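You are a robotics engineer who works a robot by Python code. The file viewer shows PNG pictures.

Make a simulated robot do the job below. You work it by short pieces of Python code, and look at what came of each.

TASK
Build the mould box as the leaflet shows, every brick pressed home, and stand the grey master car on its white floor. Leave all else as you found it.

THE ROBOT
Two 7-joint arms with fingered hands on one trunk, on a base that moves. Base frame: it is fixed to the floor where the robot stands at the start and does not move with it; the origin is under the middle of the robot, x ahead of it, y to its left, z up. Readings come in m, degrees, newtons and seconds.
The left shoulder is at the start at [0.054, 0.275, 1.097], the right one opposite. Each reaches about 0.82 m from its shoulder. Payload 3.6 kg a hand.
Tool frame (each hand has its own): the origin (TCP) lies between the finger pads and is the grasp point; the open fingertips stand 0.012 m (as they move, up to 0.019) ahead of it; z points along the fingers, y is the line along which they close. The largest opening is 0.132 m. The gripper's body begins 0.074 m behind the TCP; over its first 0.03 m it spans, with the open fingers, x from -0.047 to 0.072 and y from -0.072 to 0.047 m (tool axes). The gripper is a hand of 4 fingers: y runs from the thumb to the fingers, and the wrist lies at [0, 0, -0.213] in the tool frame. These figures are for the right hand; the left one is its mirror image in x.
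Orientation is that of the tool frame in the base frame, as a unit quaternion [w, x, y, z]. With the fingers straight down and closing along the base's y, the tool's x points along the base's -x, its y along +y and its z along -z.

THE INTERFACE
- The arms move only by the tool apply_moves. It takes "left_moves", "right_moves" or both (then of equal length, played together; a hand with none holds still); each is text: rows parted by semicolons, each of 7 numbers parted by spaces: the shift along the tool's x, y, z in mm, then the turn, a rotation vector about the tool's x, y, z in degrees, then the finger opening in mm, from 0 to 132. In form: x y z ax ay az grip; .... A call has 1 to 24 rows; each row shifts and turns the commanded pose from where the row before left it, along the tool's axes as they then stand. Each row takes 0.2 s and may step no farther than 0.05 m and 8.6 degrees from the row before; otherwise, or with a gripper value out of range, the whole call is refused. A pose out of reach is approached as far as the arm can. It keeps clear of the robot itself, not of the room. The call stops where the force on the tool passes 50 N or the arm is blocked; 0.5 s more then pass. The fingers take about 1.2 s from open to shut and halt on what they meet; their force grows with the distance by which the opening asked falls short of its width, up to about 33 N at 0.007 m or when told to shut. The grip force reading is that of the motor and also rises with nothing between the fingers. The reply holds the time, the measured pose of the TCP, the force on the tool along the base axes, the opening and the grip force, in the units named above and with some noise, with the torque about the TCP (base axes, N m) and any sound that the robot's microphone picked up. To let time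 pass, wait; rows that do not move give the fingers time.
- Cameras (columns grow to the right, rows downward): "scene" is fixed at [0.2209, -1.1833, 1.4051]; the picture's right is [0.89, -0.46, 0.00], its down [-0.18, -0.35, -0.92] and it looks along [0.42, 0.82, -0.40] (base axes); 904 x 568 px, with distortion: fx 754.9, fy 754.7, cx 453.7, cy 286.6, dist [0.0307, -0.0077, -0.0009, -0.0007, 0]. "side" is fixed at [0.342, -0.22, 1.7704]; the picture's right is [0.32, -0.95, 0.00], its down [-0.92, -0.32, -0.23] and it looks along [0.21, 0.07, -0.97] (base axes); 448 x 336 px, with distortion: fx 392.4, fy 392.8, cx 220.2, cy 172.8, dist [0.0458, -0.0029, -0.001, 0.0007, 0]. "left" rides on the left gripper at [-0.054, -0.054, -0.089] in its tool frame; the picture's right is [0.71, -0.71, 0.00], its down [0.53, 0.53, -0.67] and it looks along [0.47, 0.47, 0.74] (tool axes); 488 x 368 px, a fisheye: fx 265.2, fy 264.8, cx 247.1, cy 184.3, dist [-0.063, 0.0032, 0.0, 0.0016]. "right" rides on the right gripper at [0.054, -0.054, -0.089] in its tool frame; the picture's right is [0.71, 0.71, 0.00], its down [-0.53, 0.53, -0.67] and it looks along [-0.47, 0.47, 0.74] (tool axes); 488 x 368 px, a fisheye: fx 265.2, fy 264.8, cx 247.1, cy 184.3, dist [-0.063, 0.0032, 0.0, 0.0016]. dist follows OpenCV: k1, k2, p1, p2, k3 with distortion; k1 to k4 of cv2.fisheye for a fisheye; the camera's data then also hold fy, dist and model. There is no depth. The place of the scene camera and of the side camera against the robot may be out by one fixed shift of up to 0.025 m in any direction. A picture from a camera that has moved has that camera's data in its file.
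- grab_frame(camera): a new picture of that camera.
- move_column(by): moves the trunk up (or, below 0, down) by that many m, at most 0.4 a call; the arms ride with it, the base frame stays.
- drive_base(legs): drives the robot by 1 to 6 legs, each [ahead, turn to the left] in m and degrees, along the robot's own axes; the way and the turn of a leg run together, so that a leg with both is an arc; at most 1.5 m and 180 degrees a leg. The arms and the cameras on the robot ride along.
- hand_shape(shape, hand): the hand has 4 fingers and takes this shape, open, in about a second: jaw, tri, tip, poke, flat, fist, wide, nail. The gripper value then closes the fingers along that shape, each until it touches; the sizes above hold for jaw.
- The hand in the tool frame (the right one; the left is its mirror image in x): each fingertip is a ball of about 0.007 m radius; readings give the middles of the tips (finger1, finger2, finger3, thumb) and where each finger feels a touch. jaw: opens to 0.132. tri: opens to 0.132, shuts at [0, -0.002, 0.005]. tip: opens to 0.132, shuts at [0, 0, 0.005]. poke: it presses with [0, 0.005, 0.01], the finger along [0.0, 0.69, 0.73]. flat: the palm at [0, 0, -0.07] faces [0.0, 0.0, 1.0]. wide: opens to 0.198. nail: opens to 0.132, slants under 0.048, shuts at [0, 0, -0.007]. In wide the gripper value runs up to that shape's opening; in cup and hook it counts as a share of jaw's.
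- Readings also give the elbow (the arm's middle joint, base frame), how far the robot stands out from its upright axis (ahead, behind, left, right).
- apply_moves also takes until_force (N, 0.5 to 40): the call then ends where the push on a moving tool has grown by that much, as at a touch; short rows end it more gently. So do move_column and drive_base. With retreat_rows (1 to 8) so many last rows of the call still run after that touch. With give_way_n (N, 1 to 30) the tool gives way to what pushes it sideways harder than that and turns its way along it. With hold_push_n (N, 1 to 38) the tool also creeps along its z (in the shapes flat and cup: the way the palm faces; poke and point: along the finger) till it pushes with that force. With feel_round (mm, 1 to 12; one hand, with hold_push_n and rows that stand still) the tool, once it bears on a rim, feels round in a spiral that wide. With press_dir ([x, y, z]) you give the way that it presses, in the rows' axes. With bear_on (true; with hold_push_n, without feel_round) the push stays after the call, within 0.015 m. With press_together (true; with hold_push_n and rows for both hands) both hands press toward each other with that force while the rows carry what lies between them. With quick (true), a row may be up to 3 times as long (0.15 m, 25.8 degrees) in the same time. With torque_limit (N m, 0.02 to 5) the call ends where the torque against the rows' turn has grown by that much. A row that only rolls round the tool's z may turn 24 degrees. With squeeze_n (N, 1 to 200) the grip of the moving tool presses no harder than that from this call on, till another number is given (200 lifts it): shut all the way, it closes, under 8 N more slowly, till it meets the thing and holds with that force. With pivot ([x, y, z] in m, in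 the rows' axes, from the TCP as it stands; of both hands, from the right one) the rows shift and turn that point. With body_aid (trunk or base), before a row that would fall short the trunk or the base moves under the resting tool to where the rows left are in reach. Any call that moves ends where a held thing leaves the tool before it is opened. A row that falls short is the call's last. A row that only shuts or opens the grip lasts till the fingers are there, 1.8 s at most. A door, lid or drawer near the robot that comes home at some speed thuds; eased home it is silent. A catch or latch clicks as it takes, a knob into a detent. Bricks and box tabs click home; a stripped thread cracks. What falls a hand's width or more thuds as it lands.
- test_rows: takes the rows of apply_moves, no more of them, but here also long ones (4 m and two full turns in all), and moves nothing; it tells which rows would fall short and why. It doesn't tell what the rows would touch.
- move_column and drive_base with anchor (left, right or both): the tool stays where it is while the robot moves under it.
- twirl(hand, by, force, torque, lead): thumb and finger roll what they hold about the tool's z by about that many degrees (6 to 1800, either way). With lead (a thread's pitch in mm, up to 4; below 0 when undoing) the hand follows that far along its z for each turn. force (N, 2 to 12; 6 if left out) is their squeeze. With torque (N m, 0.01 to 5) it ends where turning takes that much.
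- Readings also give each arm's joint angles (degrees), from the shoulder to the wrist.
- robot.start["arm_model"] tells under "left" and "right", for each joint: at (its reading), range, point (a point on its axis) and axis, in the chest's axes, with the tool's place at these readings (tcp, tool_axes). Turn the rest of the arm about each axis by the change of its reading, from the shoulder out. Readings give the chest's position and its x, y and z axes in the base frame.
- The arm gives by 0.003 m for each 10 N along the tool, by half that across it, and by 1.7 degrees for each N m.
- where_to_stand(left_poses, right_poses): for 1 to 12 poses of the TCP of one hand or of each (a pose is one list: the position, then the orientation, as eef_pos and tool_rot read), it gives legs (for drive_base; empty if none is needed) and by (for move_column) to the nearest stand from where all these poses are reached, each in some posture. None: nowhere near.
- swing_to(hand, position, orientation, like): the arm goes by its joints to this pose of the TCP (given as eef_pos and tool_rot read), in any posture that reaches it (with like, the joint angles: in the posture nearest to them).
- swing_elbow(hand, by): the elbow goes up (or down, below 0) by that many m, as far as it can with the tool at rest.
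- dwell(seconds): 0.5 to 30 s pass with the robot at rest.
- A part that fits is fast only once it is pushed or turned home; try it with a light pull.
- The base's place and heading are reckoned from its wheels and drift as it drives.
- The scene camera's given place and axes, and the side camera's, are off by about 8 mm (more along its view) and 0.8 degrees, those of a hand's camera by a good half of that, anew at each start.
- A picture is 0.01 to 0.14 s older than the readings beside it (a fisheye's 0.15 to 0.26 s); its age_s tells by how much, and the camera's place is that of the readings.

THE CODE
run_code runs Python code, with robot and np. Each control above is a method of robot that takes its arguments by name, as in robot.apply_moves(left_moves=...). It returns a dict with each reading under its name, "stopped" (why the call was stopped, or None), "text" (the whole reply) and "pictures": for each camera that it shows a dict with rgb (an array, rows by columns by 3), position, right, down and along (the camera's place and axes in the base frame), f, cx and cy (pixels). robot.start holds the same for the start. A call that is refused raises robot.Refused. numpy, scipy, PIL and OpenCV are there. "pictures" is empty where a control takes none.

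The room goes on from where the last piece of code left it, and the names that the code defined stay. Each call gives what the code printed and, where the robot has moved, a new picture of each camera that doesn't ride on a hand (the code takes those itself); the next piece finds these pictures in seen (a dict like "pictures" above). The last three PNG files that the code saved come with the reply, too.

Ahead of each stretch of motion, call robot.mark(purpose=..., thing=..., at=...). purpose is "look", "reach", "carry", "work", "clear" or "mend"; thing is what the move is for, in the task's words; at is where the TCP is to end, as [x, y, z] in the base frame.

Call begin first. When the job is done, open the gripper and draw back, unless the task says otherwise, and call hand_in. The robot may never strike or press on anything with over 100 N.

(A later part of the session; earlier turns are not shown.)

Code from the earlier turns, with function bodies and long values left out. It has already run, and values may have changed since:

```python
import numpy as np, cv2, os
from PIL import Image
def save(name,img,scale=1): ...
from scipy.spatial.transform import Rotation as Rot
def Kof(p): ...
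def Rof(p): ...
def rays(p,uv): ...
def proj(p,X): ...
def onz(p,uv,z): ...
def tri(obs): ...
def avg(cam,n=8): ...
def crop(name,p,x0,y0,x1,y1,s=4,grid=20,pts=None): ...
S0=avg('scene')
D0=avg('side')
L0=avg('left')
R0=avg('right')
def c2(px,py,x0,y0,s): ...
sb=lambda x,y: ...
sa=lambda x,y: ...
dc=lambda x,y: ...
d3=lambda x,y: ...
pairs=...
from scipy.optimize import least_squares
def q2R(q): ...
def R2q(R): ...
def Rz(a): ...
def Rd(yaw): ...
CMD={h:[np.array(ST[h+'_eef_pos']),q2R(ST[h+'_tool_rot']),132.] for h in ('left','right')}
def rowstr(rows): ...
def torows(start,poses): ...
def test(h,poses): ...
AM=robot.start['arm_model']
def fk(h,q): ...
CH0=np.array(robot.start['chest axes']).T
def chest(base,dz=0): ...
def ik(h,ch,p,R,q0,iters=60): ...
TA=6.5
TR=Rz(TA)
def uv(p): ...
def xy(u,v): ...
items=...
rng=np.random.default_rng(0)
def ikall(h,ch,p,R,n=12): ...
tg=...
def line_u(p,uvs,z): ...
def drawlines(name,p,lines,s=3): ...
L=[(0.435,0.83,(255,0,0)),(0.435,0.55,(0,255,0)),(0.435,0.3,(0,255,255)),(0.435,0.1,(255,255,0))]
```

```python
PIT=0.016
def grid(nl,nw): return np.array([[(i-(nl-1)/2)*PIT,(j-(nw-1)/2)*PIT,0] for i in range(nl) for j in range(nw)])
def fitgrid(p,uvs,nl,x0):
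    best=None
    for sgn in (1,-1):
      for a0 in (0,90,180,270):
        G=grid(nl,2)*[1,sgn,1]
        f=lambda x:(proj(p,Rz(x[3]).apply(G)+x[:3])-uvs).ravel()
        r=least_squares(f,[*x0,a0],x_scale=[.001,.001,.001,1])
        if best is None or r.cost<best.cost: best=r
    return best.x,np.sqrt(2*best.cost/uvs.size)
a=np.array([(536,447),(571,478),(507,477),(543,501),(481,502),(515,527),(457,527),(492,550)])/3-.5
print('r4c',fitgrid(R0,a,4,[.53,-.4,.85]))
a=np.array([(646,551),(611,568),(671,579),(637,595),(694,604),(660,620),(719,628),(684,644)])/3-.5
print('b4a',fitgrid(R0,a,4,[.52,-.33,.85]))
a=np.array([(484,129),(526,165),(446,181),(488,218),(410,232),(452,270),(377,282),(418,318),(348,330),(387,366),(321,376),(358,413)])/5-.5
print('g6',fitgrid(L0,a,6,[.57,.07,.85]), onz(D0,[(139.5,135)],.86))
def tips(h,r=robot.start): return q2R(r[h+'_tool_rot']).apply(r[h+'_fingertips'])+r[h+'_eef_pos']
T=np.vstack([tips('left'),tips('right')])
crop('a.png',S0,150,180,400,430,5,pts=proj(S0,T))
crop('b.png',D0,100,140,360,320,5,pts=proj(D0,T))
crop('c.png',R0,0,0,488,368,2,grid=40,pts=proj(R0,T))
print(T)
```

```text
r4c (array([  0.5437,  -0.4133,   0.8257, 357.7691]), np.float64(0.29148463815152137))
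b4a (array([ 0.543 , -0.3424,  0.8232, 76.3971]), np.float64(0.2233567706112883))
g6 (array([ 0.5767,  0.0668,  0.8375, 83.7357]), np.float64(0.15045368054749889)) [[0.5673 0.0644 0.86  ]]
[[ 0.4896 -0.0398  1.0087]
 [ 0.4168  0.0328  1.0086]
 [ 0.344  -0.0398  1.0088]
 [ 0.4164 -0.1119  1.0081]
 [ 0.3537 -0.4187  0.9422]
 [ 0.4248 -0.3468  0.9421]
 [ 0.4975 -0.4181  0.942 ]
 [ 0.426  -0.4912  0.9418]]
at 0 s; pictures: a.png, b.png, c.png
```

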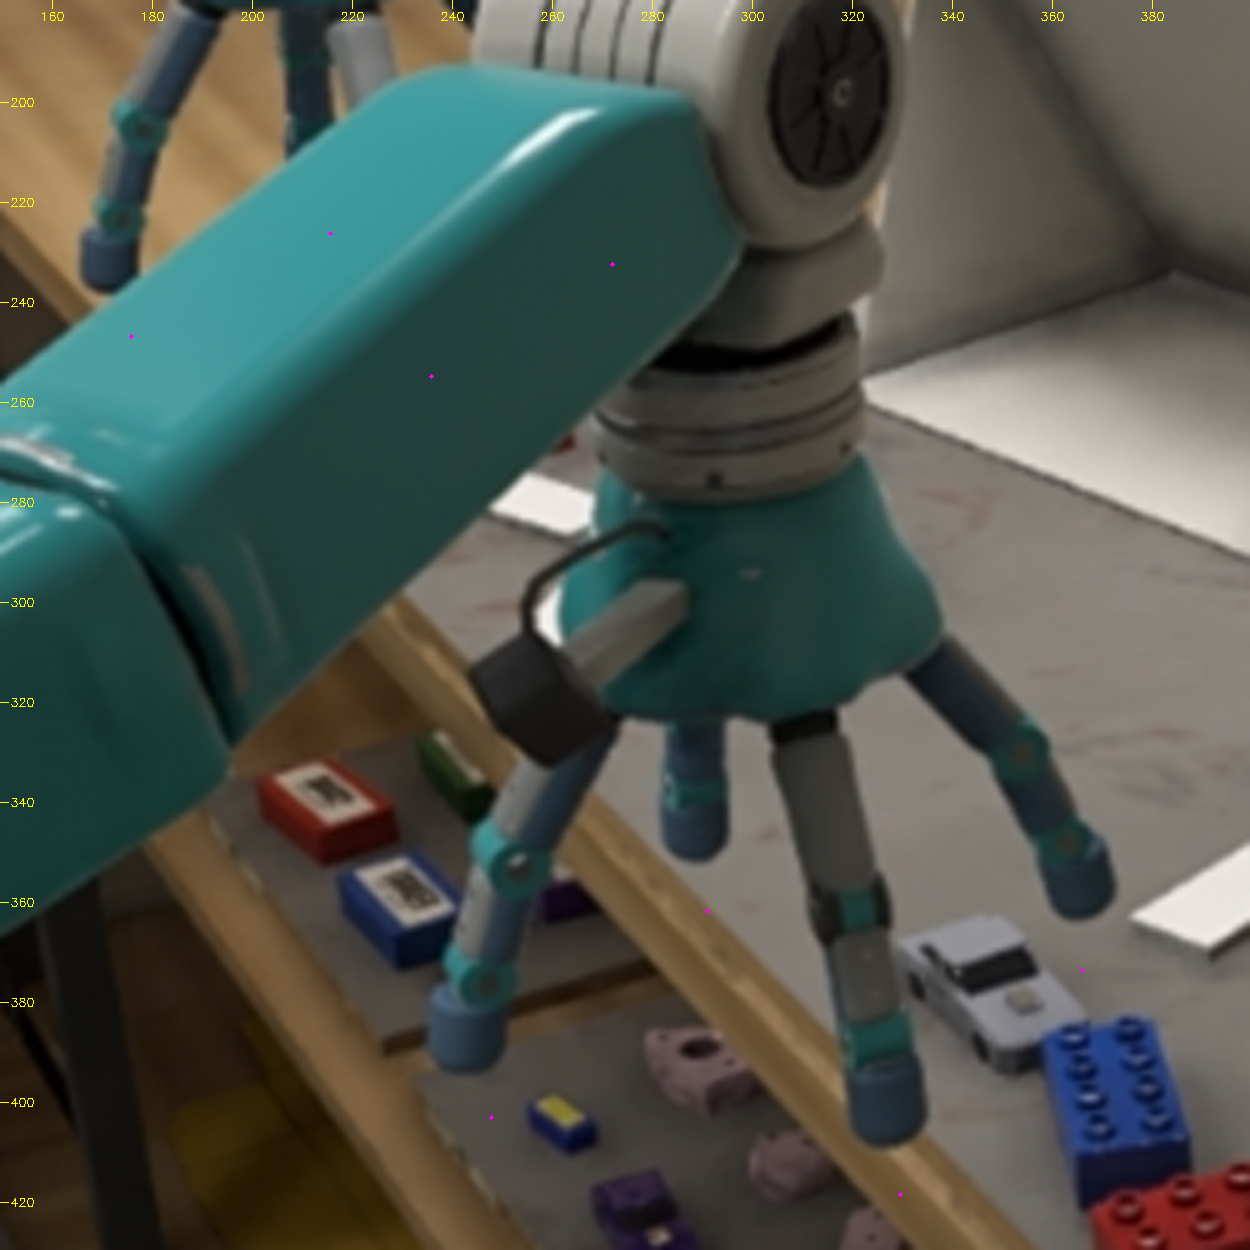

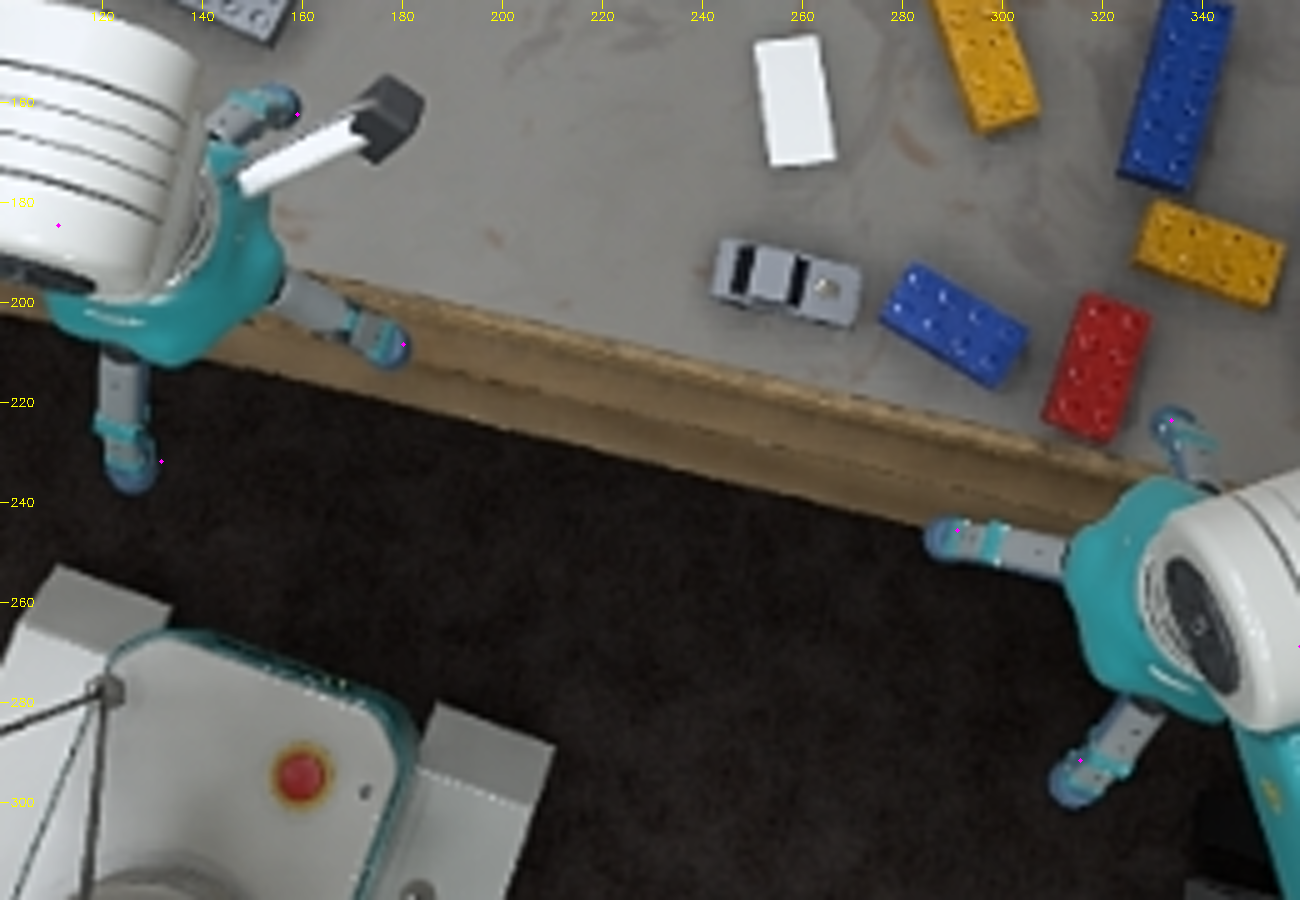

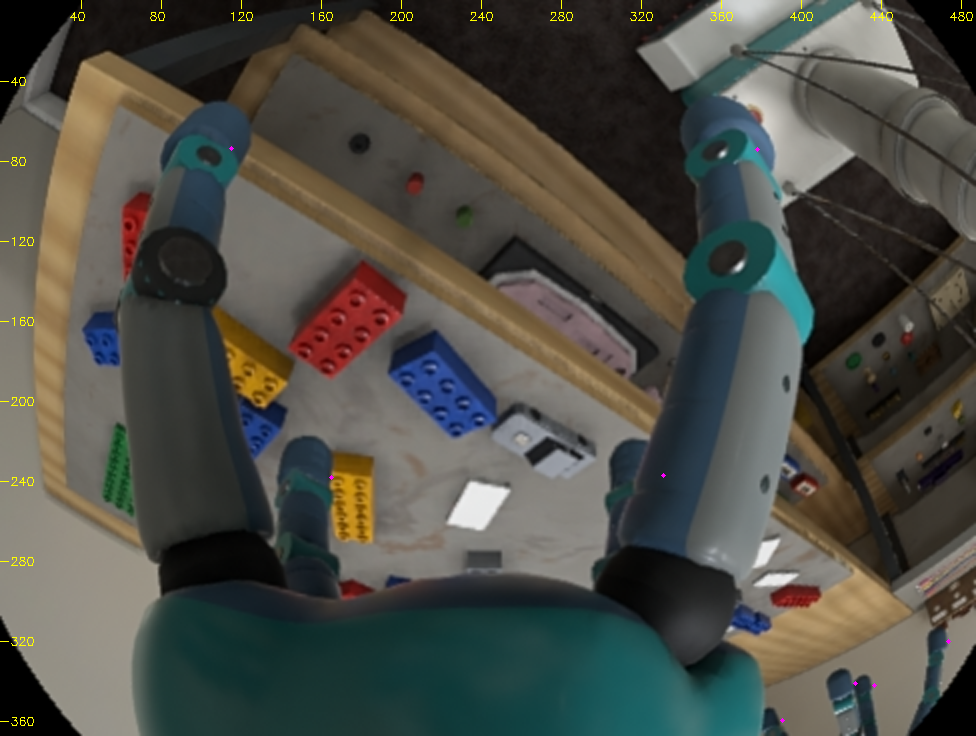

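```python
def corr(p,x):
    q=dict(p); R=Rof(p); R2=R@Rot.from_rotvec(x[3:6],degrees=True).as_matrix()
    q['position']=p['position']+R@np.array(x[:3]); q['right'],q['down'],q['along']=R2.T
    return q
s5=lambda x,y:c2(x,y,150,180,5); d5=lambda x,y:c2(x,y,100,140,5); da=lambda x,y:c2(x,y,0,0,6); r3=d3; l5=lambda x,y:c2(x,y,0,0,5)
known=[('S',T[4],s5(467,1039),1.5),('S',T[7],s5(888,1113),1.5),('S',T[6],s5(1080,889),1.5),('S',T[5],s5(695,831),1.5),('S',T[2],s5(110,268),1.5),
('D',T[0],d5(280,105),1),('D',T[3],d5(388,347),1),('D',T[2],d5(131,470),1),('D',T[5],d5(946,540),1),('D',T[4],d5(1073,785),1),('D',T[6],d5(1173,428),1),
('R',T[7],r3(315,205),3),('R',T[4],r3(1088,200),3),('R',T[6],r3(459,688),3),('R',T[5],r3(952,692),3),
('L',T[0],(111,70),3),('L',T[3],(393,71),3),('L',T[1],(164,241),3),('L',T[2],(338,240),3)]
free={k:[('S',a),('D',b)] for k,(a,b) in pairs.items()}
for k,a in (('tile a',(765,726)),('tile b',(706,721)),('tile c',(669,790)),('tile d',(722,795))): free[k].append(('R',r3(*a)))
free['mat nr']=[('R',r3(180,158)),('S',sb(383,762))]
free['stand nl']=[('D',da(317,549)),('L',l5(146,795))]
free['gus l foot']=[('D',da(514,526)),('L',l5(108,602))]
studsets=[[('R',np.array([(536,447),(571,478),(507,477),(543,501),(481,502),(515,527),(457,527),(492,550)])/3-.5),('S',np.array([sb(*a) for a in [(181,473),(166,455),(214,464),(200,445),(248,454),(234,436),(282,444),(268,427)]]))],
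[('R',np.array([(646,551),(611,568),(671,579),(637,595),(694,604),(660,620),(719,628),(684,644)])/3-.5),('S',np.array([sb(*a) for a in [(149,406),(185,401),(143,388),(179,383),(139,370),(173,365),(134,352),(168,347)]]))],
[('L',np.array([(484,129),(526,165),(446,181),(488,218),(410,232),(452,270),(377,282),(418,318),(348,330),(387,366),(321,376),(358,413)])/5-.5),('D',np.array([da(*a) for a in [(931,825),(913,860),(896,810),(878,846),(861,795),(843,831),(826,780),(808,815),(791,765),(774,800),(756,748),(739,784)]]))]]
raw={'S':S0,'D':D0,'R':R0,'L':L0}; fk_=list(free)
X0=np.array([tri([(raw[c],a) for c,a in free[k]])[0] for k in fk_])
def resid(x,verbose=False):
    cs={c:corr(raw[c],x[6*i:6*i+6]) for i,c in enumerate('SDRL')}; sh=x[24:27]
    for c in 'SD': cs[c]['position']=cs[c]['position']+sh
    r=[x[0:3]/.008,x[3:6]/.6,x[6:9]/.008,x[9:12]/.6,x[12:15]/.004,x[15:18]/.4,x[18:21]/.004,x[21:24]/.4,sh/.015]
    for c,X,a,s in known: r.append((proj(cs[c],X)[0]-a)/s)
    zs=x[27]; B=x[28:37].reshape(3,3); F=x[37:].reshape(-1,3)
    for b,ss in zip(B,studsets):
        G=Rz(b[2]).apply(grid(len(ss[0][1])//2,2))+[b[0],b[1],zs]
        for c,a in ss:
            pp=proj(cs[c],G); from scipy.optimize import linear_sum_assignment as lsa
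            D_=np.linalg.norm((pp-pp.mean(0))[:,None]-(a-a.mean(0))[None],axis=2); i,j=lsa(D_); r.append((pp[i]-a[j]).ravel()/.6)
    for k,X in zip(fk_,F):
        for c,a in free[k]: r.append((proj(cs[c],X)[0]-a)/.6)
    pl=F[:4]; r.append(np.array([np.linalg.norm(pl[0]-pl[1])-.128,np.linalg.norm(pl[2]-pl[3])-.128,np.linalg.norm(pl[1]-pl[2])-.16,np.linalg.norm(pl[0]-pl[3])-.16])/.002)
    r.append((pl[:,2]-pl[:,2].mean())/.001)
    if verbose: return cs,F,r
    return np.concatenate(r)
x0=np.r_[np.zeros(27),0.83,.5437,-.4133,-2,.543,-.3424,76,.5767,.0668,84,X0.ravel()]
sol=least_squares(resid,x0,x_scale='jac',loss='soft_l1')
cs,F,r=resid(sol.x,True); print(sol.cost,len(sol.fun)); print(sol.x[:24].reshape(4,6),sol.x[24:37])
for k,X in zip(fk_,F): print(k,X,uv(X))
print([np.round(a,1) for a in r[9:28]])
CAL={c:sol.x[6*i:6*i+6].copy() for i,c in enumerate(['scene','side','right','left'])}; SH=sol.x[24:27].copy()
Sc,Dc=cs['S'],cs['D']
print('edge',line_u(Dc,[d3(1232,764),d3(600,622)],F[4,2]-.01),line_u(cs['L'],[(254,1),(183,80),(146,140),(127,178)],F[4,2]-.01),'far',line_u(Dc,[d3(1311,117),d3(720,0)],F[4,2]-.01))
```

```text
26.11468677455992 265
[[ 0.0004  0.0002  0.0034 -0.5385 -0.1502  0.4046]
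 [ 0.0025  0.0019  0.0012  0.2224 -0.0267 -0.4769]
 [ 0.0053  0.0039 -0.002  -0.2882  0.9452 -0.1171]
 [-0.0024 -0.0013  0.0056  0.2872  0.0603  0.0656]] [ 0.0035 -0.0015 -0.0146  0.8312  0.5382 -0.4043 -1.2791  0.5353 -0.335  76.7849  0.5774  0.0696 84.1496]
plate near-left [ 0.7673 -0.3721  0.8162] [ 0.7202 -0.4566]
plate near-right [ 0.7769 -0.499   0.8167] [ 0.7154 -0.5837]
plate far-right [ 0.9358 -0.4871  0.8164] [ 0.8747 -0.5899]
plate far-left [ 0.9263 -0.36    0.8163] [ 0.8796 -0.4626]
mat far right [ 0.9969 -0.5359  0.8098] [ 0.9298 -0.6453]
tile a [ 0.5816 -0.2303  0.815 ] [ 0.5518 -0.2947]
tile b [ 0.5953 -0.258   0.8168] [ 0.5623 -0.3237]
tile c [ 0.6524 -0.2305  0.8187] [ 0.6221 -0.3029]
tile d [ 0.6396 -0.2021  0.8169] [ 0.6126 -0.2732]
stand near right [ 0.7538 -0.0698  0.8141] [ 0.741  -0.1546]
stand far right [ 0.9316 -0.0077  0.815 ] [ 0.9248 -0.1131]
stand top right [ 0.7912 -0.0562  1.075 ] [ 0.7798 -0.1454]
gusset r top [0.7904 0.0318 1.0169] [ 0.7889 -0.0579]
gusset l top [0.7087 0.2693 1.0154] [0.7347 0.1873]
gus r foot [0.7363 0.0115 0.8161] [ 0.7328 -0.0719]
mat nr [ 0.5232 -0.5859  0.8057] [ 0.4536 -0.6414]
stand nl [0.6161 0.3267 0.8106] [0.6491 0.2548]
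gus l foot [0.6541 0.2521 0.8111] [0.6784 0.1764]
[array([ 1.3, -0.5]), array([ 0.2, -0.7]), array([-0.8, -0.3]), array([0.1, 0. ]), array([ 0.6, -0.5]), array([-0.1,  1.5]), array([-0.6,  0.3]), array([ 1.1, -0.8]), array([0.9, 0.6]), array([ 0.2, -1.2]), array([-0.7,  0.8]), array([ 0.1, -0.1]), array([-0.9, -0.5]), array([0.3, 0.2]), array([ 0.5, -0.3]), array([ 0.9, -0.3]), array([-1.4,  0.5]), array([0.1, 0.3]), array([-0.3,  0.6])]
edge [[ 0.4446 -0.6931]
 [ 0.4424 -0.1828]] [[ 0.4482 -0.1441]
 [ 0.4545 -0.0183]
 [ 0.453   0.0868]
 [ 0.4504  0.1726]] far [[ 1.0229 -0.693 ]
 [ 1.0273 -0.1558]]
at 0 s; pictures: none, as the robot has not moved
```

```python
CAMP={'right':np.array([0.054,-0.054,-0.089])}
Rt0=q2R(robot.start['right_tool_rot']); 
CAMR=Rt0.inv().as_matrix()@Rof(R0); CAMP=Rt0.inv().apply(R0['position']-np.array(robot.start['right_eef_pos'])); print(CAMP,CAMR)
def vcam(p,R):
    q=dict(R0); q['position']=np.array(p)+R.apply(CAMP); q['right'],q['down'],q['along']=(R.as_matrix()@CAMR).T
    return corr(q,CAL['right'])
wv=np.array([-0.326,0.945,0]); BR=np.array([0.9316,-0.0077,0.815]); TRt=np.array([0.7912,-0.0562,1.075])
def panel(a,b): return BR+wv*a*0.42+(TRt-BR)*b
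def viewtest(name,p,R):
    q=vcam(p,R); pts=[panel(a,b) for a in np.linspace(0,1,22) for b in np.linspace(0,1,15)]
    crop(name,R0,0,0,488,368,2,grid=0,pts=proj(q,pts))
b=[*xy(0.10,-0.30),115]; print(b)
for dz in (0.2,0.25):
    ch=chest(b,dz)
    p0=np.array([b[0],b[1],dz])+Rz(115).apply([0.4256,-0.4184,0.947]); q=np.array(AM['right']['at'])
    for t in np.linspace(0,1,6):
        q,e,pts=ik('right',ch,p0*(1-t)+t*np.array([0.843,0.183,1.095]),Rd(115+39*t),q); print(np.round(q),round(e,4),pts[3],pts[5])
viewtest('a.png',[0.843,0.183,1.095],Rd(154))
viewtest('b.png',[0.82,0.175,1.16],Rd(154))
```

```text
[ 0.0536 -0.054  -0.0873] [[ 0.7072 -0.5261 -0.4724]
 [ 0.7071  0.5265  0.472 ]
 [ 0.0004 -0.6678  0.7443]]
[np.float64(0.13331814969803077), np.float64(-0.28675123532618557), 115]
[ 54.  82. -33. 106. -86. 104. 127.] 0.0 [0.5648 0.1183 1.2885] [0.3327 0.2758 1.3598]
[ 32. 104. -26. 109. -75.  88. 103.] 0.0001 [0.623  0.0376 1.3543] [0.4347 0.2573 1.3494]
[ 22. 127. -41. 105. -58.  65.  70.] 0.0 [ 0.6078 -0.0205  1.4464] [0.5368 0.2387 1.339 ]
[ 26. 130. -61.  96. -49.  61.  40.] 0.0 [ 0.6102 -0.0391  1.4539] [0.6389 0.2202 1.3286]
[ 31. 127. -76.  80. -42.  62.  12.] 0.0 [ 0.623  -0.0362  1.4337] [0.7409 0.2016 1.3182]
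[ 34. 116. -91.  50. -29.  70. -18.] 0.0001 [ 0.6374 -0.0067  1.3821] [0.843  0.183  1.3078]
[ 54.  82. -33. 106. -86. 104. 127.] 0.0 [0.5648 0.1183 1.3385] [0.3327 0.2758 1.4098]
[ 31. 104. -26. 109. -76.  86. 104.] 0.0001 [0.6235 0.0383 1.4015] [0.4347 0.2573 1.3894]
[ 19. 125. -41. 106. -59.  62.  71.] 0.0 [ 0.6089 -0.014   1.4904] [0.5368 0.2387 1.369 ]
[ 22. 128. -60.  97. -50.  56.  41.] 0.0 [ 0.6121 -0.028   1.4952] [0.6389 0.2202 1.3486]
[ 26. 124. -76.  80. -40.  56.  11.] 0.0 [ 0.6257 -0.0226  1.4704] [0.7409 0.2016 1.3282]
[ 27. 111. -91.  51. -24.  64. -20.] 0.0001 [0.6395 0.0049 1.411 ] [0.8429 0.183  1.3078]
at 0 s; pictures: a.png, b.png
```

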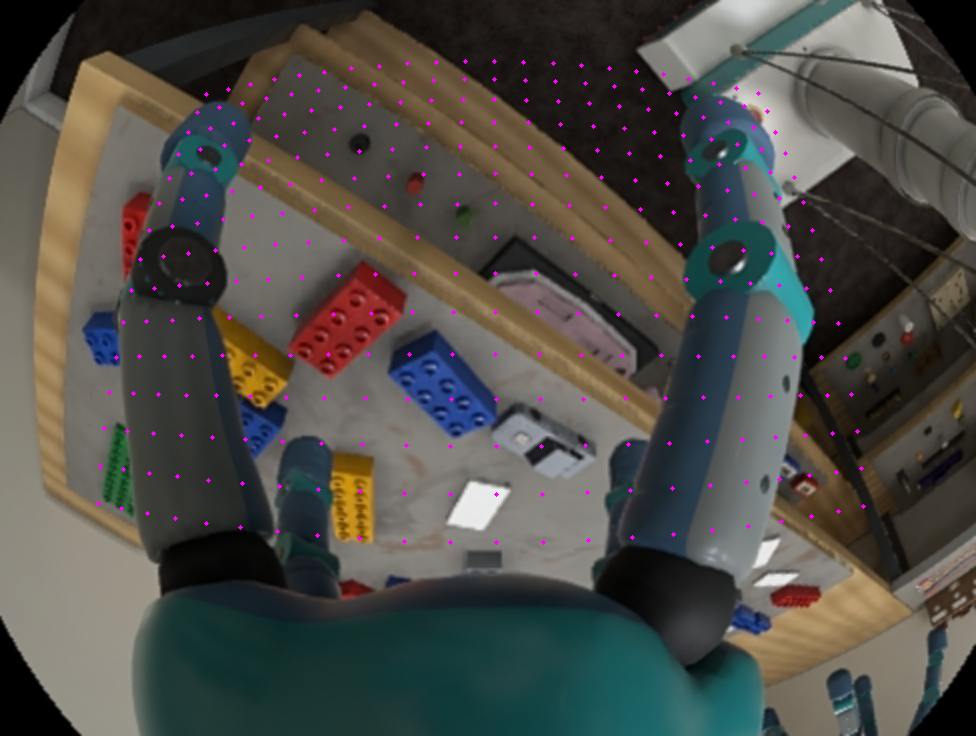

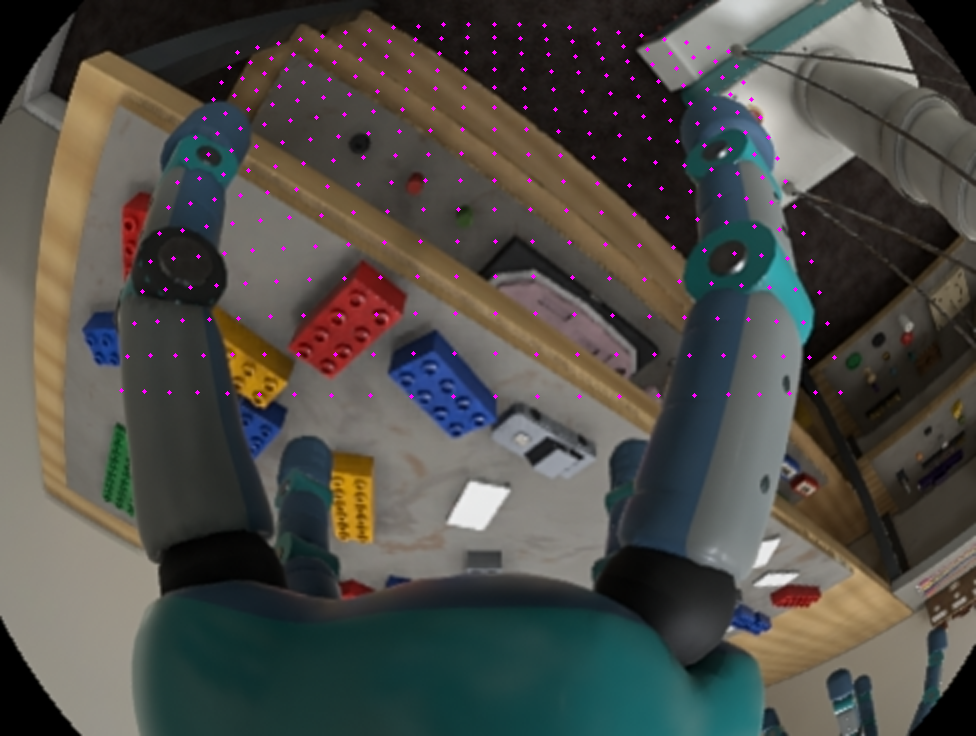

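```python
S0=avg('scene',24); D0=avg('side',24); R0=avg('right',16); L0=avg('left',16)
def show(r,keys=('stopped','time','right_eef_pos','right_tool_rot','right_wrist_force','right_wrist_torque','right_opening','right_grip_force','right_joint angles','right_elbow','robot x, y, heading')):
    global LAST; LAST=r
    print({k:r.get(k) for k in keys})
    extra=[l for l in r['text'].split('\n') if not any(l.startswith(s) for s in ('left_','right_','time','trunk','robot x','stands','chest'))]
    if extra: print(extra)
robot.mark(purpose='look',thing='leaflet',at=[0.32,0.28,1.17])
r=robot.move_column(by=0.22); show(r); print(r['chest position'],r['chest axes'])
if r['stopped'] is None:
    r=robot.drive_base(legs=[[0,115],[-0.316,0]]); show(r); print(r['text'])
```

```text
{'stopped': None, 'time': 3.2, 'right_eef_pos': [0.4263, -0.4189, 1.1658], 'right_tool_rot': [-0.001, 0.0, 1.0, 0.001], 'right_wrist_force': [-0.5, 0.9, -0.9], 'right_wrist_torque': [0.02, -0.02, 0.01], 'right_opening': 0.1322, 'right_grip_force': 0.1, 'right_joint angles': [55.1, 79.8, -37.3, 103.0, -86.1, 103.7, 125.7], 'right_elbow': [0.1821, -0.5573, 1.3106], 'robot x, y, heading': [-0.0011, -0.0012, -0.0]}
[0.0014, 0.0002, 1.2906] [[1.0, 0.0, -0.004], [0.0, 1.0, 0.0001], [0.004, -0.0001, 1.0]]
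{'stopped': 'stopped in leg 2: the robot was blocked (base on something outside, behind, 0.12 m up); the commanded pose is now the measured one', 'time': 12.5, 'right_eef_pos': [0.3747, 0.3193, 1.1674], 'right_tool_rot': [0.0, 0.852, -0.524, 0.001], 'right_wrist_force': [0.1, 1.0, 0.4], 'right_wrist_torque': [0.0, 0.03, 0.01], 'right_opening': 0.1323, 'right_grip_force': 0.1, 'right_joint angles': [55.5, 79.3, -37.5, 103.2, -86.3, 103.8, 126.3], 'right_elbow': [0.6087, 0.1687, 1.3116], 'robot x, y, heading': [0.1966, -0.2494, 116.9]}
['stops so far: 1', 'stopped in leg 2: the robot was blocked (base on something outside, behind, 0.12 m up); the commanded pose is now the measured one']
time: 12.5
left_eef_pos: [0.0407, 0.1409, 1.2328]
left_tool_rot: [0.001, 0.852, -0.524, 0.0]
left_wrist_force: [0.1, -0.3, 0.2]
left_wrist_torque: [0.02, 0.03, -0.01]
left_opening: 0.1318
left_grip_force: 0.1
left_shape: jaw
left_fingertips: [[-0.0726, -0.0001, 0.0047], [0.0002, 0.0725, 0.0049], [0.073, -0.0001, 0.0048], [0.0006, -0.0722, 0.0054]]
left_joint angles: [105.9, 20.7, -69.4, 77.0, -75.0, 97.1, -10.2]
left_elbow: [-0.1686, -0.0548, 1.4043]
right_eef_pos: [0.3747, 0.3193, 1.1674]
right_tool_rot: [0.0, 0.852, -0.524, 0.001]
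right_wrist_force: [0.1, 1.0, 0.4]
right_wrist_torque: [0.0, 0.03, 0.01]
right_opening: 0.1323
right_grip_force: 0.1
right_shape: jaw
right_fingertips: [[0.0719, -0.0003, 0.0048], [0.0008, 0.0716, 0.005], [-0.0719, 0.0003, 0.005], [-0.0004, -0.0728, 0.0051]]
right_joint angles: [55.5, 79.3, -37.5, 103.2, -86.3, 103.8, 126.3]
right_elbow: [0.6087, 0.1687, 1.3116]
trunk travel left (down, up): [-0.568, 0.108]
robot x, y, heading: [0.1966, -0.2494, 116.9]
stands out: [0.506, 0.26, 0.343, 0.626]
chest position: [0.1976, -0.2472, 1.291]
chest axes: [[-0.4514, 0.8923, -0.0031], [-0.8923, -0.4514, 0.0], [-0.0014, 0.0027, 1.0]]
stops so far: 1
stopped in leg 2: the robot was blocked (base on something outside, behind, 0.12 m up); the commanded pose is now the measured one
at 12 s; pictures: scene, side
```

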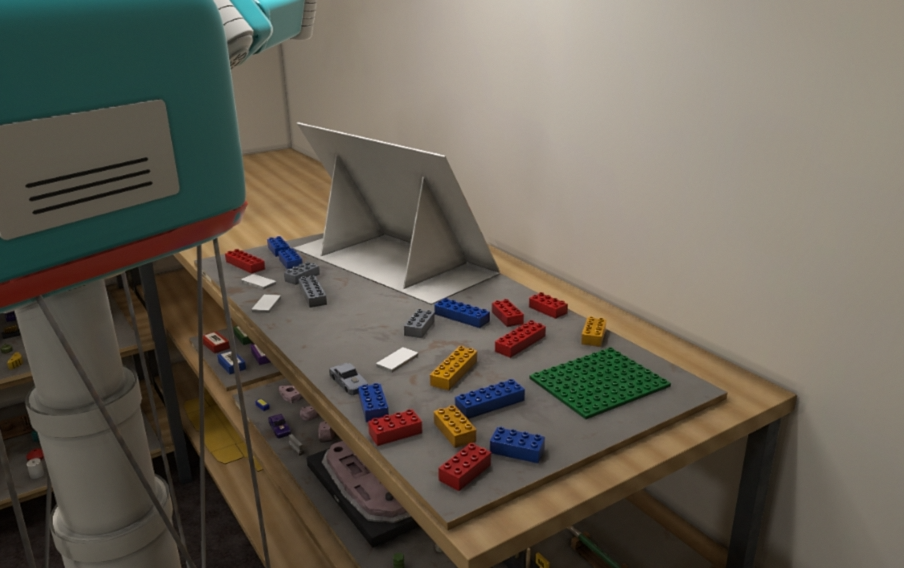

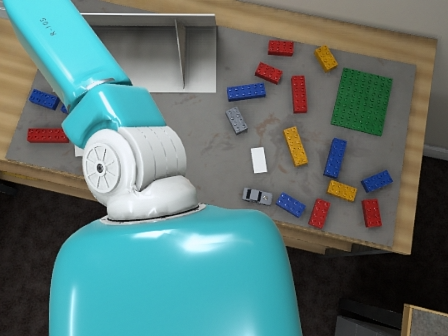

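```python
S1=avg('scene',24); D1=avg('side',24); R1=avg('right',12); L1=avg('left',8)
def fixcam(p,name):
    q=corr(p,CAL[name])
    if name in('scene','side'): q['position']=q['position']+SH
    return q
d=np.abs(S1['rgb']*S0['rgb'][300:500,500:800].mean()/S1['rgb'][300:500,500:800].mean()-S0['rgb'])
save('a.png',np.clip(d*5,0,255))
crop('b.png',R1,0,0,488,368,2.5,grid=40,pts=proj(fixcam(R1,'right'),np.vstack([F,[[*xy(0.445,v),0.80] for v in np.arange(-.6,.7,.02)]])))
crop('c.png',L1,0,0,488,368,2.5,grid=40)
```

```text
at 12 s; pictures: a.png, b.png, c.png
```

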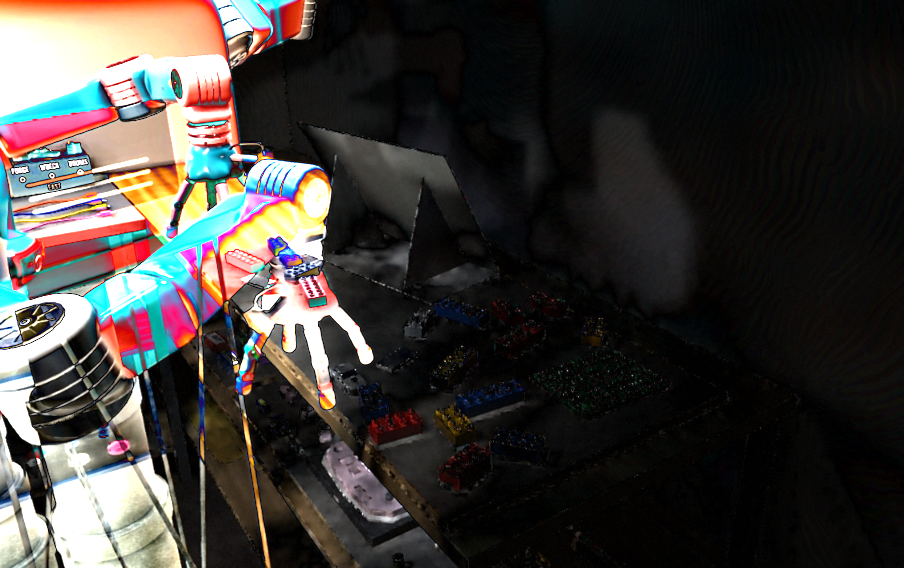

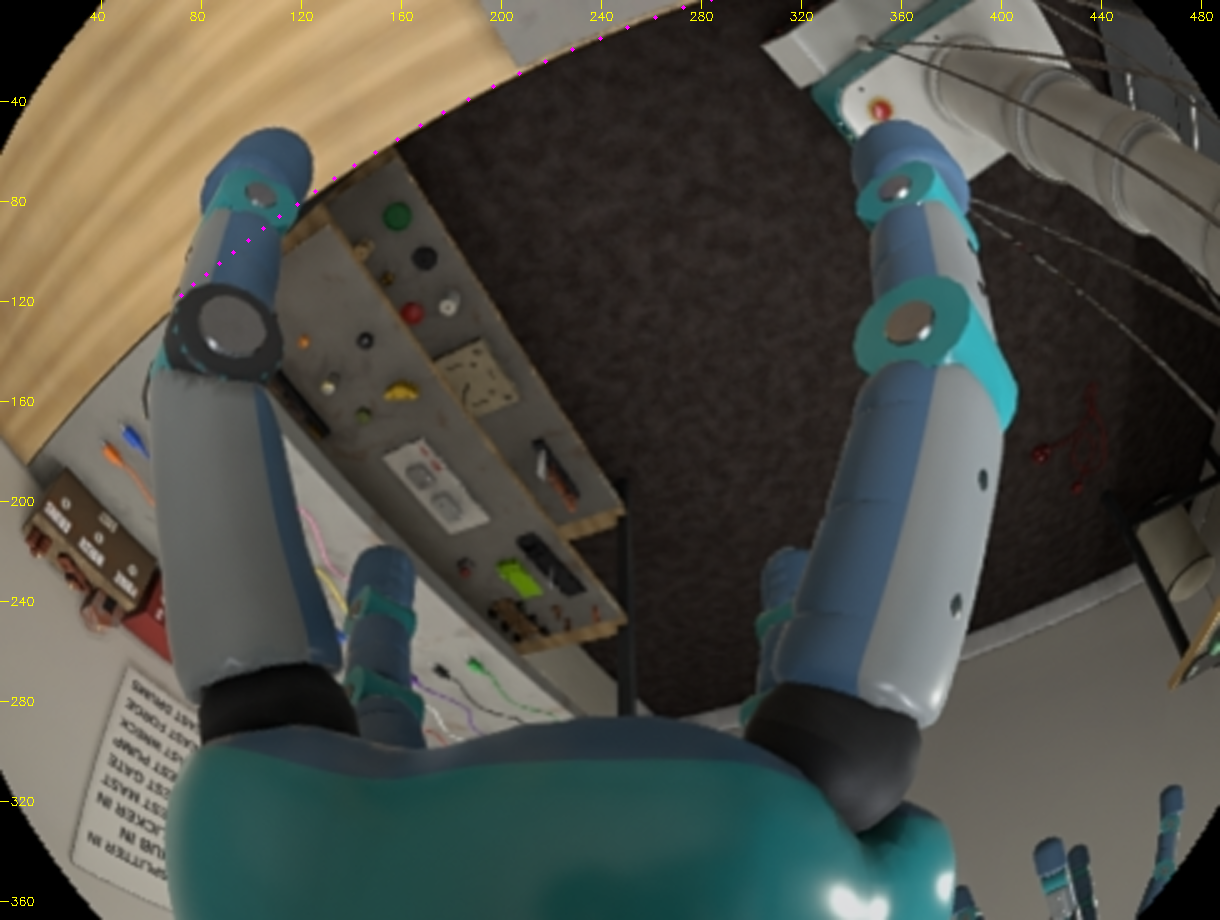

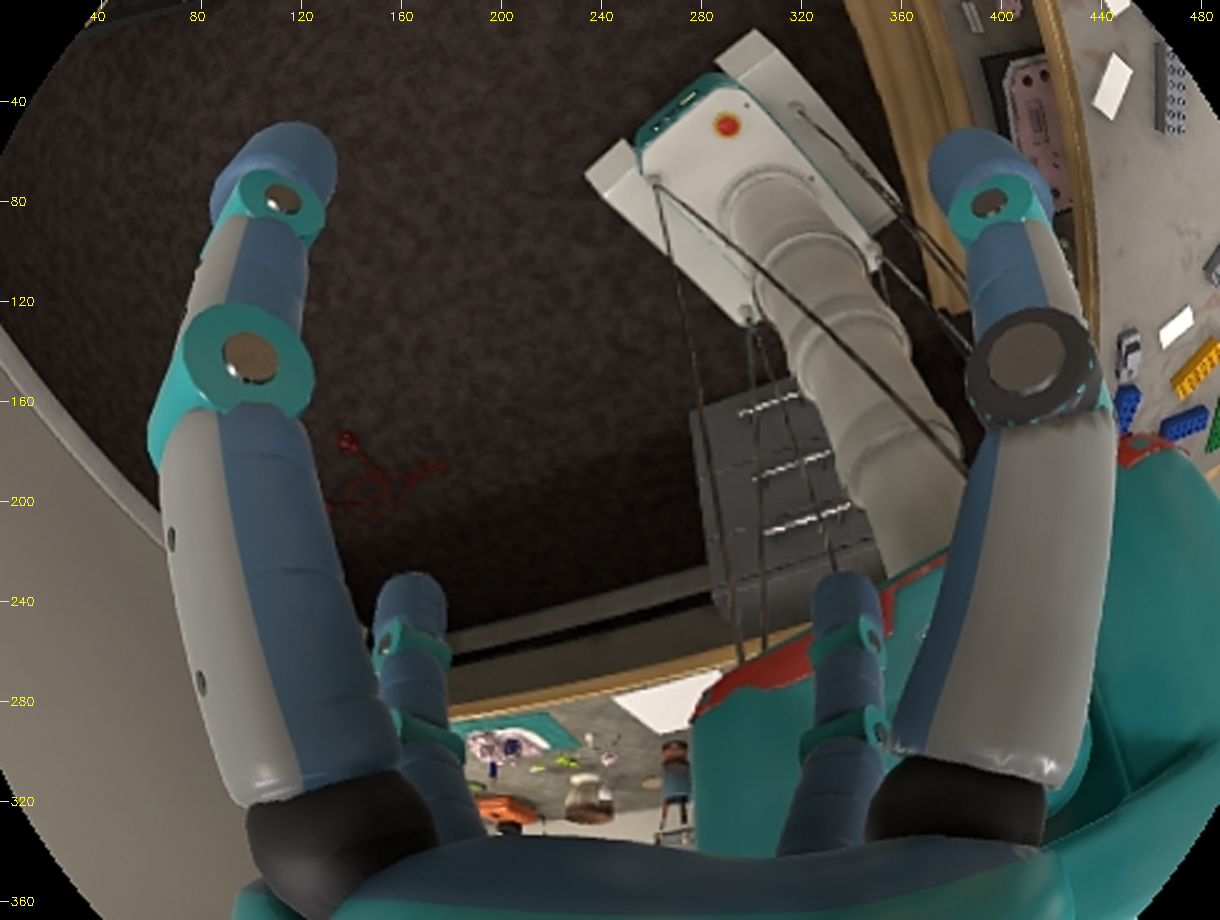

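```python
H='right'
def meas(n=6,h='right'):
    rs=[robot.grab_frame(camera=h) for _ in range(n)]
    if h+'_eef_pos' not in rs[0]: return None
    return np.mean([r[h+'_eef_pos'] for r in rs],0), Rot.concatenate([q2R(r[h+'_tool_rot']) for r in rs]).mean()
print(robot.grab_frame(camera='right').keys())
def sync(r,g=None):
    CMD['right'][0]=np.array(r['right_eef_pos']); CMD['right'][1]=q2R(r['right_tool_rot'])
    if g is not None: CMD['right'][2]=g
def path(wps,vmax=0.044,wmax=7.8,blend=0.04,start=None,ease=True):
    """smooth rows through waypoints (p,R,g); corners rounded"""
    st=start or CMD[H]
    W=[(np.array(st[0],float),st[1],st[2])]+[(np.array(p,float),R,g) for p,R,g in wps]
    Ps=[];Rs=[];Gs=[]
    for (p0,R0_,g0),(p1,R1_,g1) in zip(W[:-1],W[1:]):
        rv=(R1_*R0_.inv()).as_rotvec()
        L=max(np.linalg.norm(p1-p0)/vmax,np.degrees(np.linalg.norm(rv))/wmax,1e-3); n=max(int(L*40),2)
        for t in np.arange(n)/n:
            Ps.append(p0+(p1-p0)*t); Rs.append((Rot.from_rotvec(rv*t)*R0_).as_quat()); Gs.append(g0+(g1-g0)*t)
    Ps.append(W[-1][0]);Rs.append(W[-1][1].as_quat());Gs.append(W[-1][2])
    Ps=np.array(Ps);Rs=np.array(Rs);Gs=np.array(Gs)
    for i in range(1,len(Rs)):
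        if Rs[i]@Rs[i-1]<0: Rs[i]=-Rs[i]
    k=int(blend/vmax*40) if ease else 0
    if k>0:
        def sm(A):
            A=A.reshape(len(A),-1); B=np.vstack([np.repeat(A[:1],2*k,0),A,np.repeat(A[-1:],2*k,0)])
            return np.stack([np.convolve(B[:,j],np.ones(2*k+1)/(2*k+1),'valid') for j in range(B.shape[1])],1)
        Ps,Rs,Gs=sm(Ps),sm(Rs),sm(Gs)[:,0]
    n=max(int(np.ceil((len(Ps)-1)/40)),1); idx=np.round(np.linspace(0,len(Ps)-1,n+1)[1:]).astype(int)
    return [(Ps[i],Rot.from_quat(Rs[i]),float(np.clip(Gs[i],0,132))) for i in idx]
def run(poses,verbose=True,**kw):
    r=None
    nch=int(np.ceil(len(poses)/24)); 
    for ch in np.array_split(np.arange(len(poses)),nch):
        ps=[poses[i] for i in ch]
        r=robot.apply_moves(right_moves=rowstr(torows(CMD[H],ps)),**kw)
        CMD[H]=[np.array(ps[-1][0]),ps[-1][1],ps[-1][2]]
        if r['stopped'] is not None or 'commanded pose is now' in r['text']:
            sync(r); break
    global LAST; LAST=r
    if verbose: show(r)
    return r
def check(poses):
    k=max(1,int(np.ceil(len(poses)/24))); ps=poses[::-1][::k][::-1]
    return robot.test_rows(right_moves=rowstr(torows(CMD[H],ps)))['text'].split('\n')[0]
sync(r,132)
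ps=path([([0.74,0.235,1.17],Rd(145),132),([0.815,0.245,1.12],Rd(154),132)])
print(len(ps),check(ps))
for p,R,g in ps: print(p,round(R.as_euler('zyx',degrees=True)[0],1))
```

```text
dict_keys(['stopped', 'text', 'taken', 'pictures'])
13 every row is in reach
[0.3856 0.3168 1.1675] 62.3
[0.4177 0.3094 1.1677] 59.9
[0.4585 0.3    1.168 ] 56.7
[0.4993 0.2905 1.1683] 53.6
[0.5402 0.2811 1.1686] 50.4
[0.581  0.2717 1.1689] 47.3
[0.6218 0.2623 1.1692] 44.1
[0.6626 0.2529 1.1694] 41.0
[0.7035 0.2434 1.1697] 37.8
[0.7425 0.2382 1.1631] 34.4
[0.7784 0.2401 1.1444] 30.4
[0.8057 0.2438 1.1262] 27.1
[0.815 0.245 1.12 ] 26.0
at 12 s; pictures: scene, side
```

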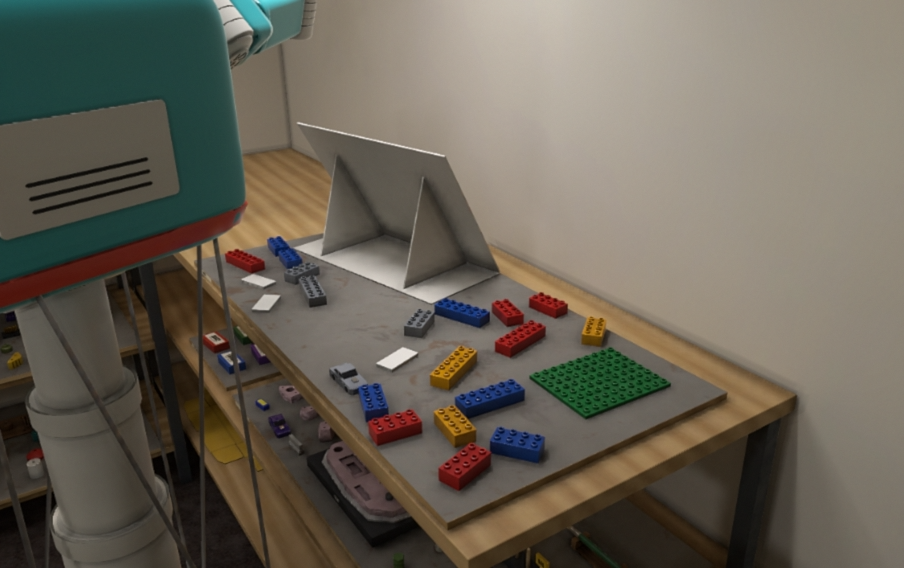

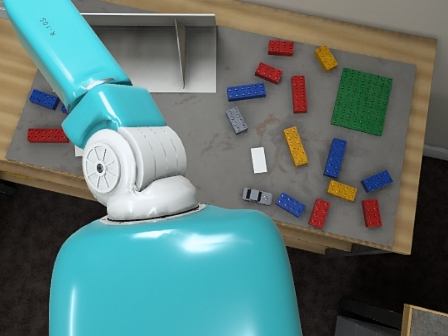

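```python
robot.mark(purpose='look',thing='leaflet',at=[0.822,0.247,1.105])
ps=path([([0.74,0.235,1.165],Rd(145),132),([0.822,0.247,1.105],Rd(154),132)])
r=run(ps)
K1=avg('right',16)
def rect(p,s=3000):
    W_,H_=int(.44*s),int(.32*s); a,b=np.meshgrid((np.arange(W_)/s-.01)/.42,1-(np.arange(H_)/s-.01)/.297)
    X=BR+wv*a[...,None]*.42+(TRt-BR)*b[...,None]
    m=proj(p,X.reshape(-1,3)).reshape(H_,W_,2).astype(np.float32)
    return np.clip(cv2.remap(p['rgb'].astype(np.float32),m[...,0],m[...,1],cv2.INTER_CUBIC),0,255)
crop('a.png',K1,0,0,488,368,2.5,grid=40)
save('b.png',rect(fixcam(K1,'right')))
```

```text
{'stopped': None, 'time': 16.2, 'right_eef_pos': [0.8231, 0.2478, 1.1041], 'right_tool_rot': [-0.002, 0.974, -0.225, -0.002], 'right_wrist_force': [-0.8, 0.8, -0.6], 'right_wrist_torque': [-0.03, 0.01, -0.02], 'right_opening': 0.1323, 'right_grip_force': 0.0, 'right_joint angles': [35.3, 122.5, -84.1, 73.5, -43.5, 63.0, 2.2], 'right_elbow': [0.6979, 0.0096, 1.431], 'robot x, y, heading': [0.1966, -0.2494, 116.9]}
["right joints allow a turn about the tool's z of: [170.0, -180.0]", 'stops so far: 1']
at 16 s; pictures: scene, side, a.png, b.png
```

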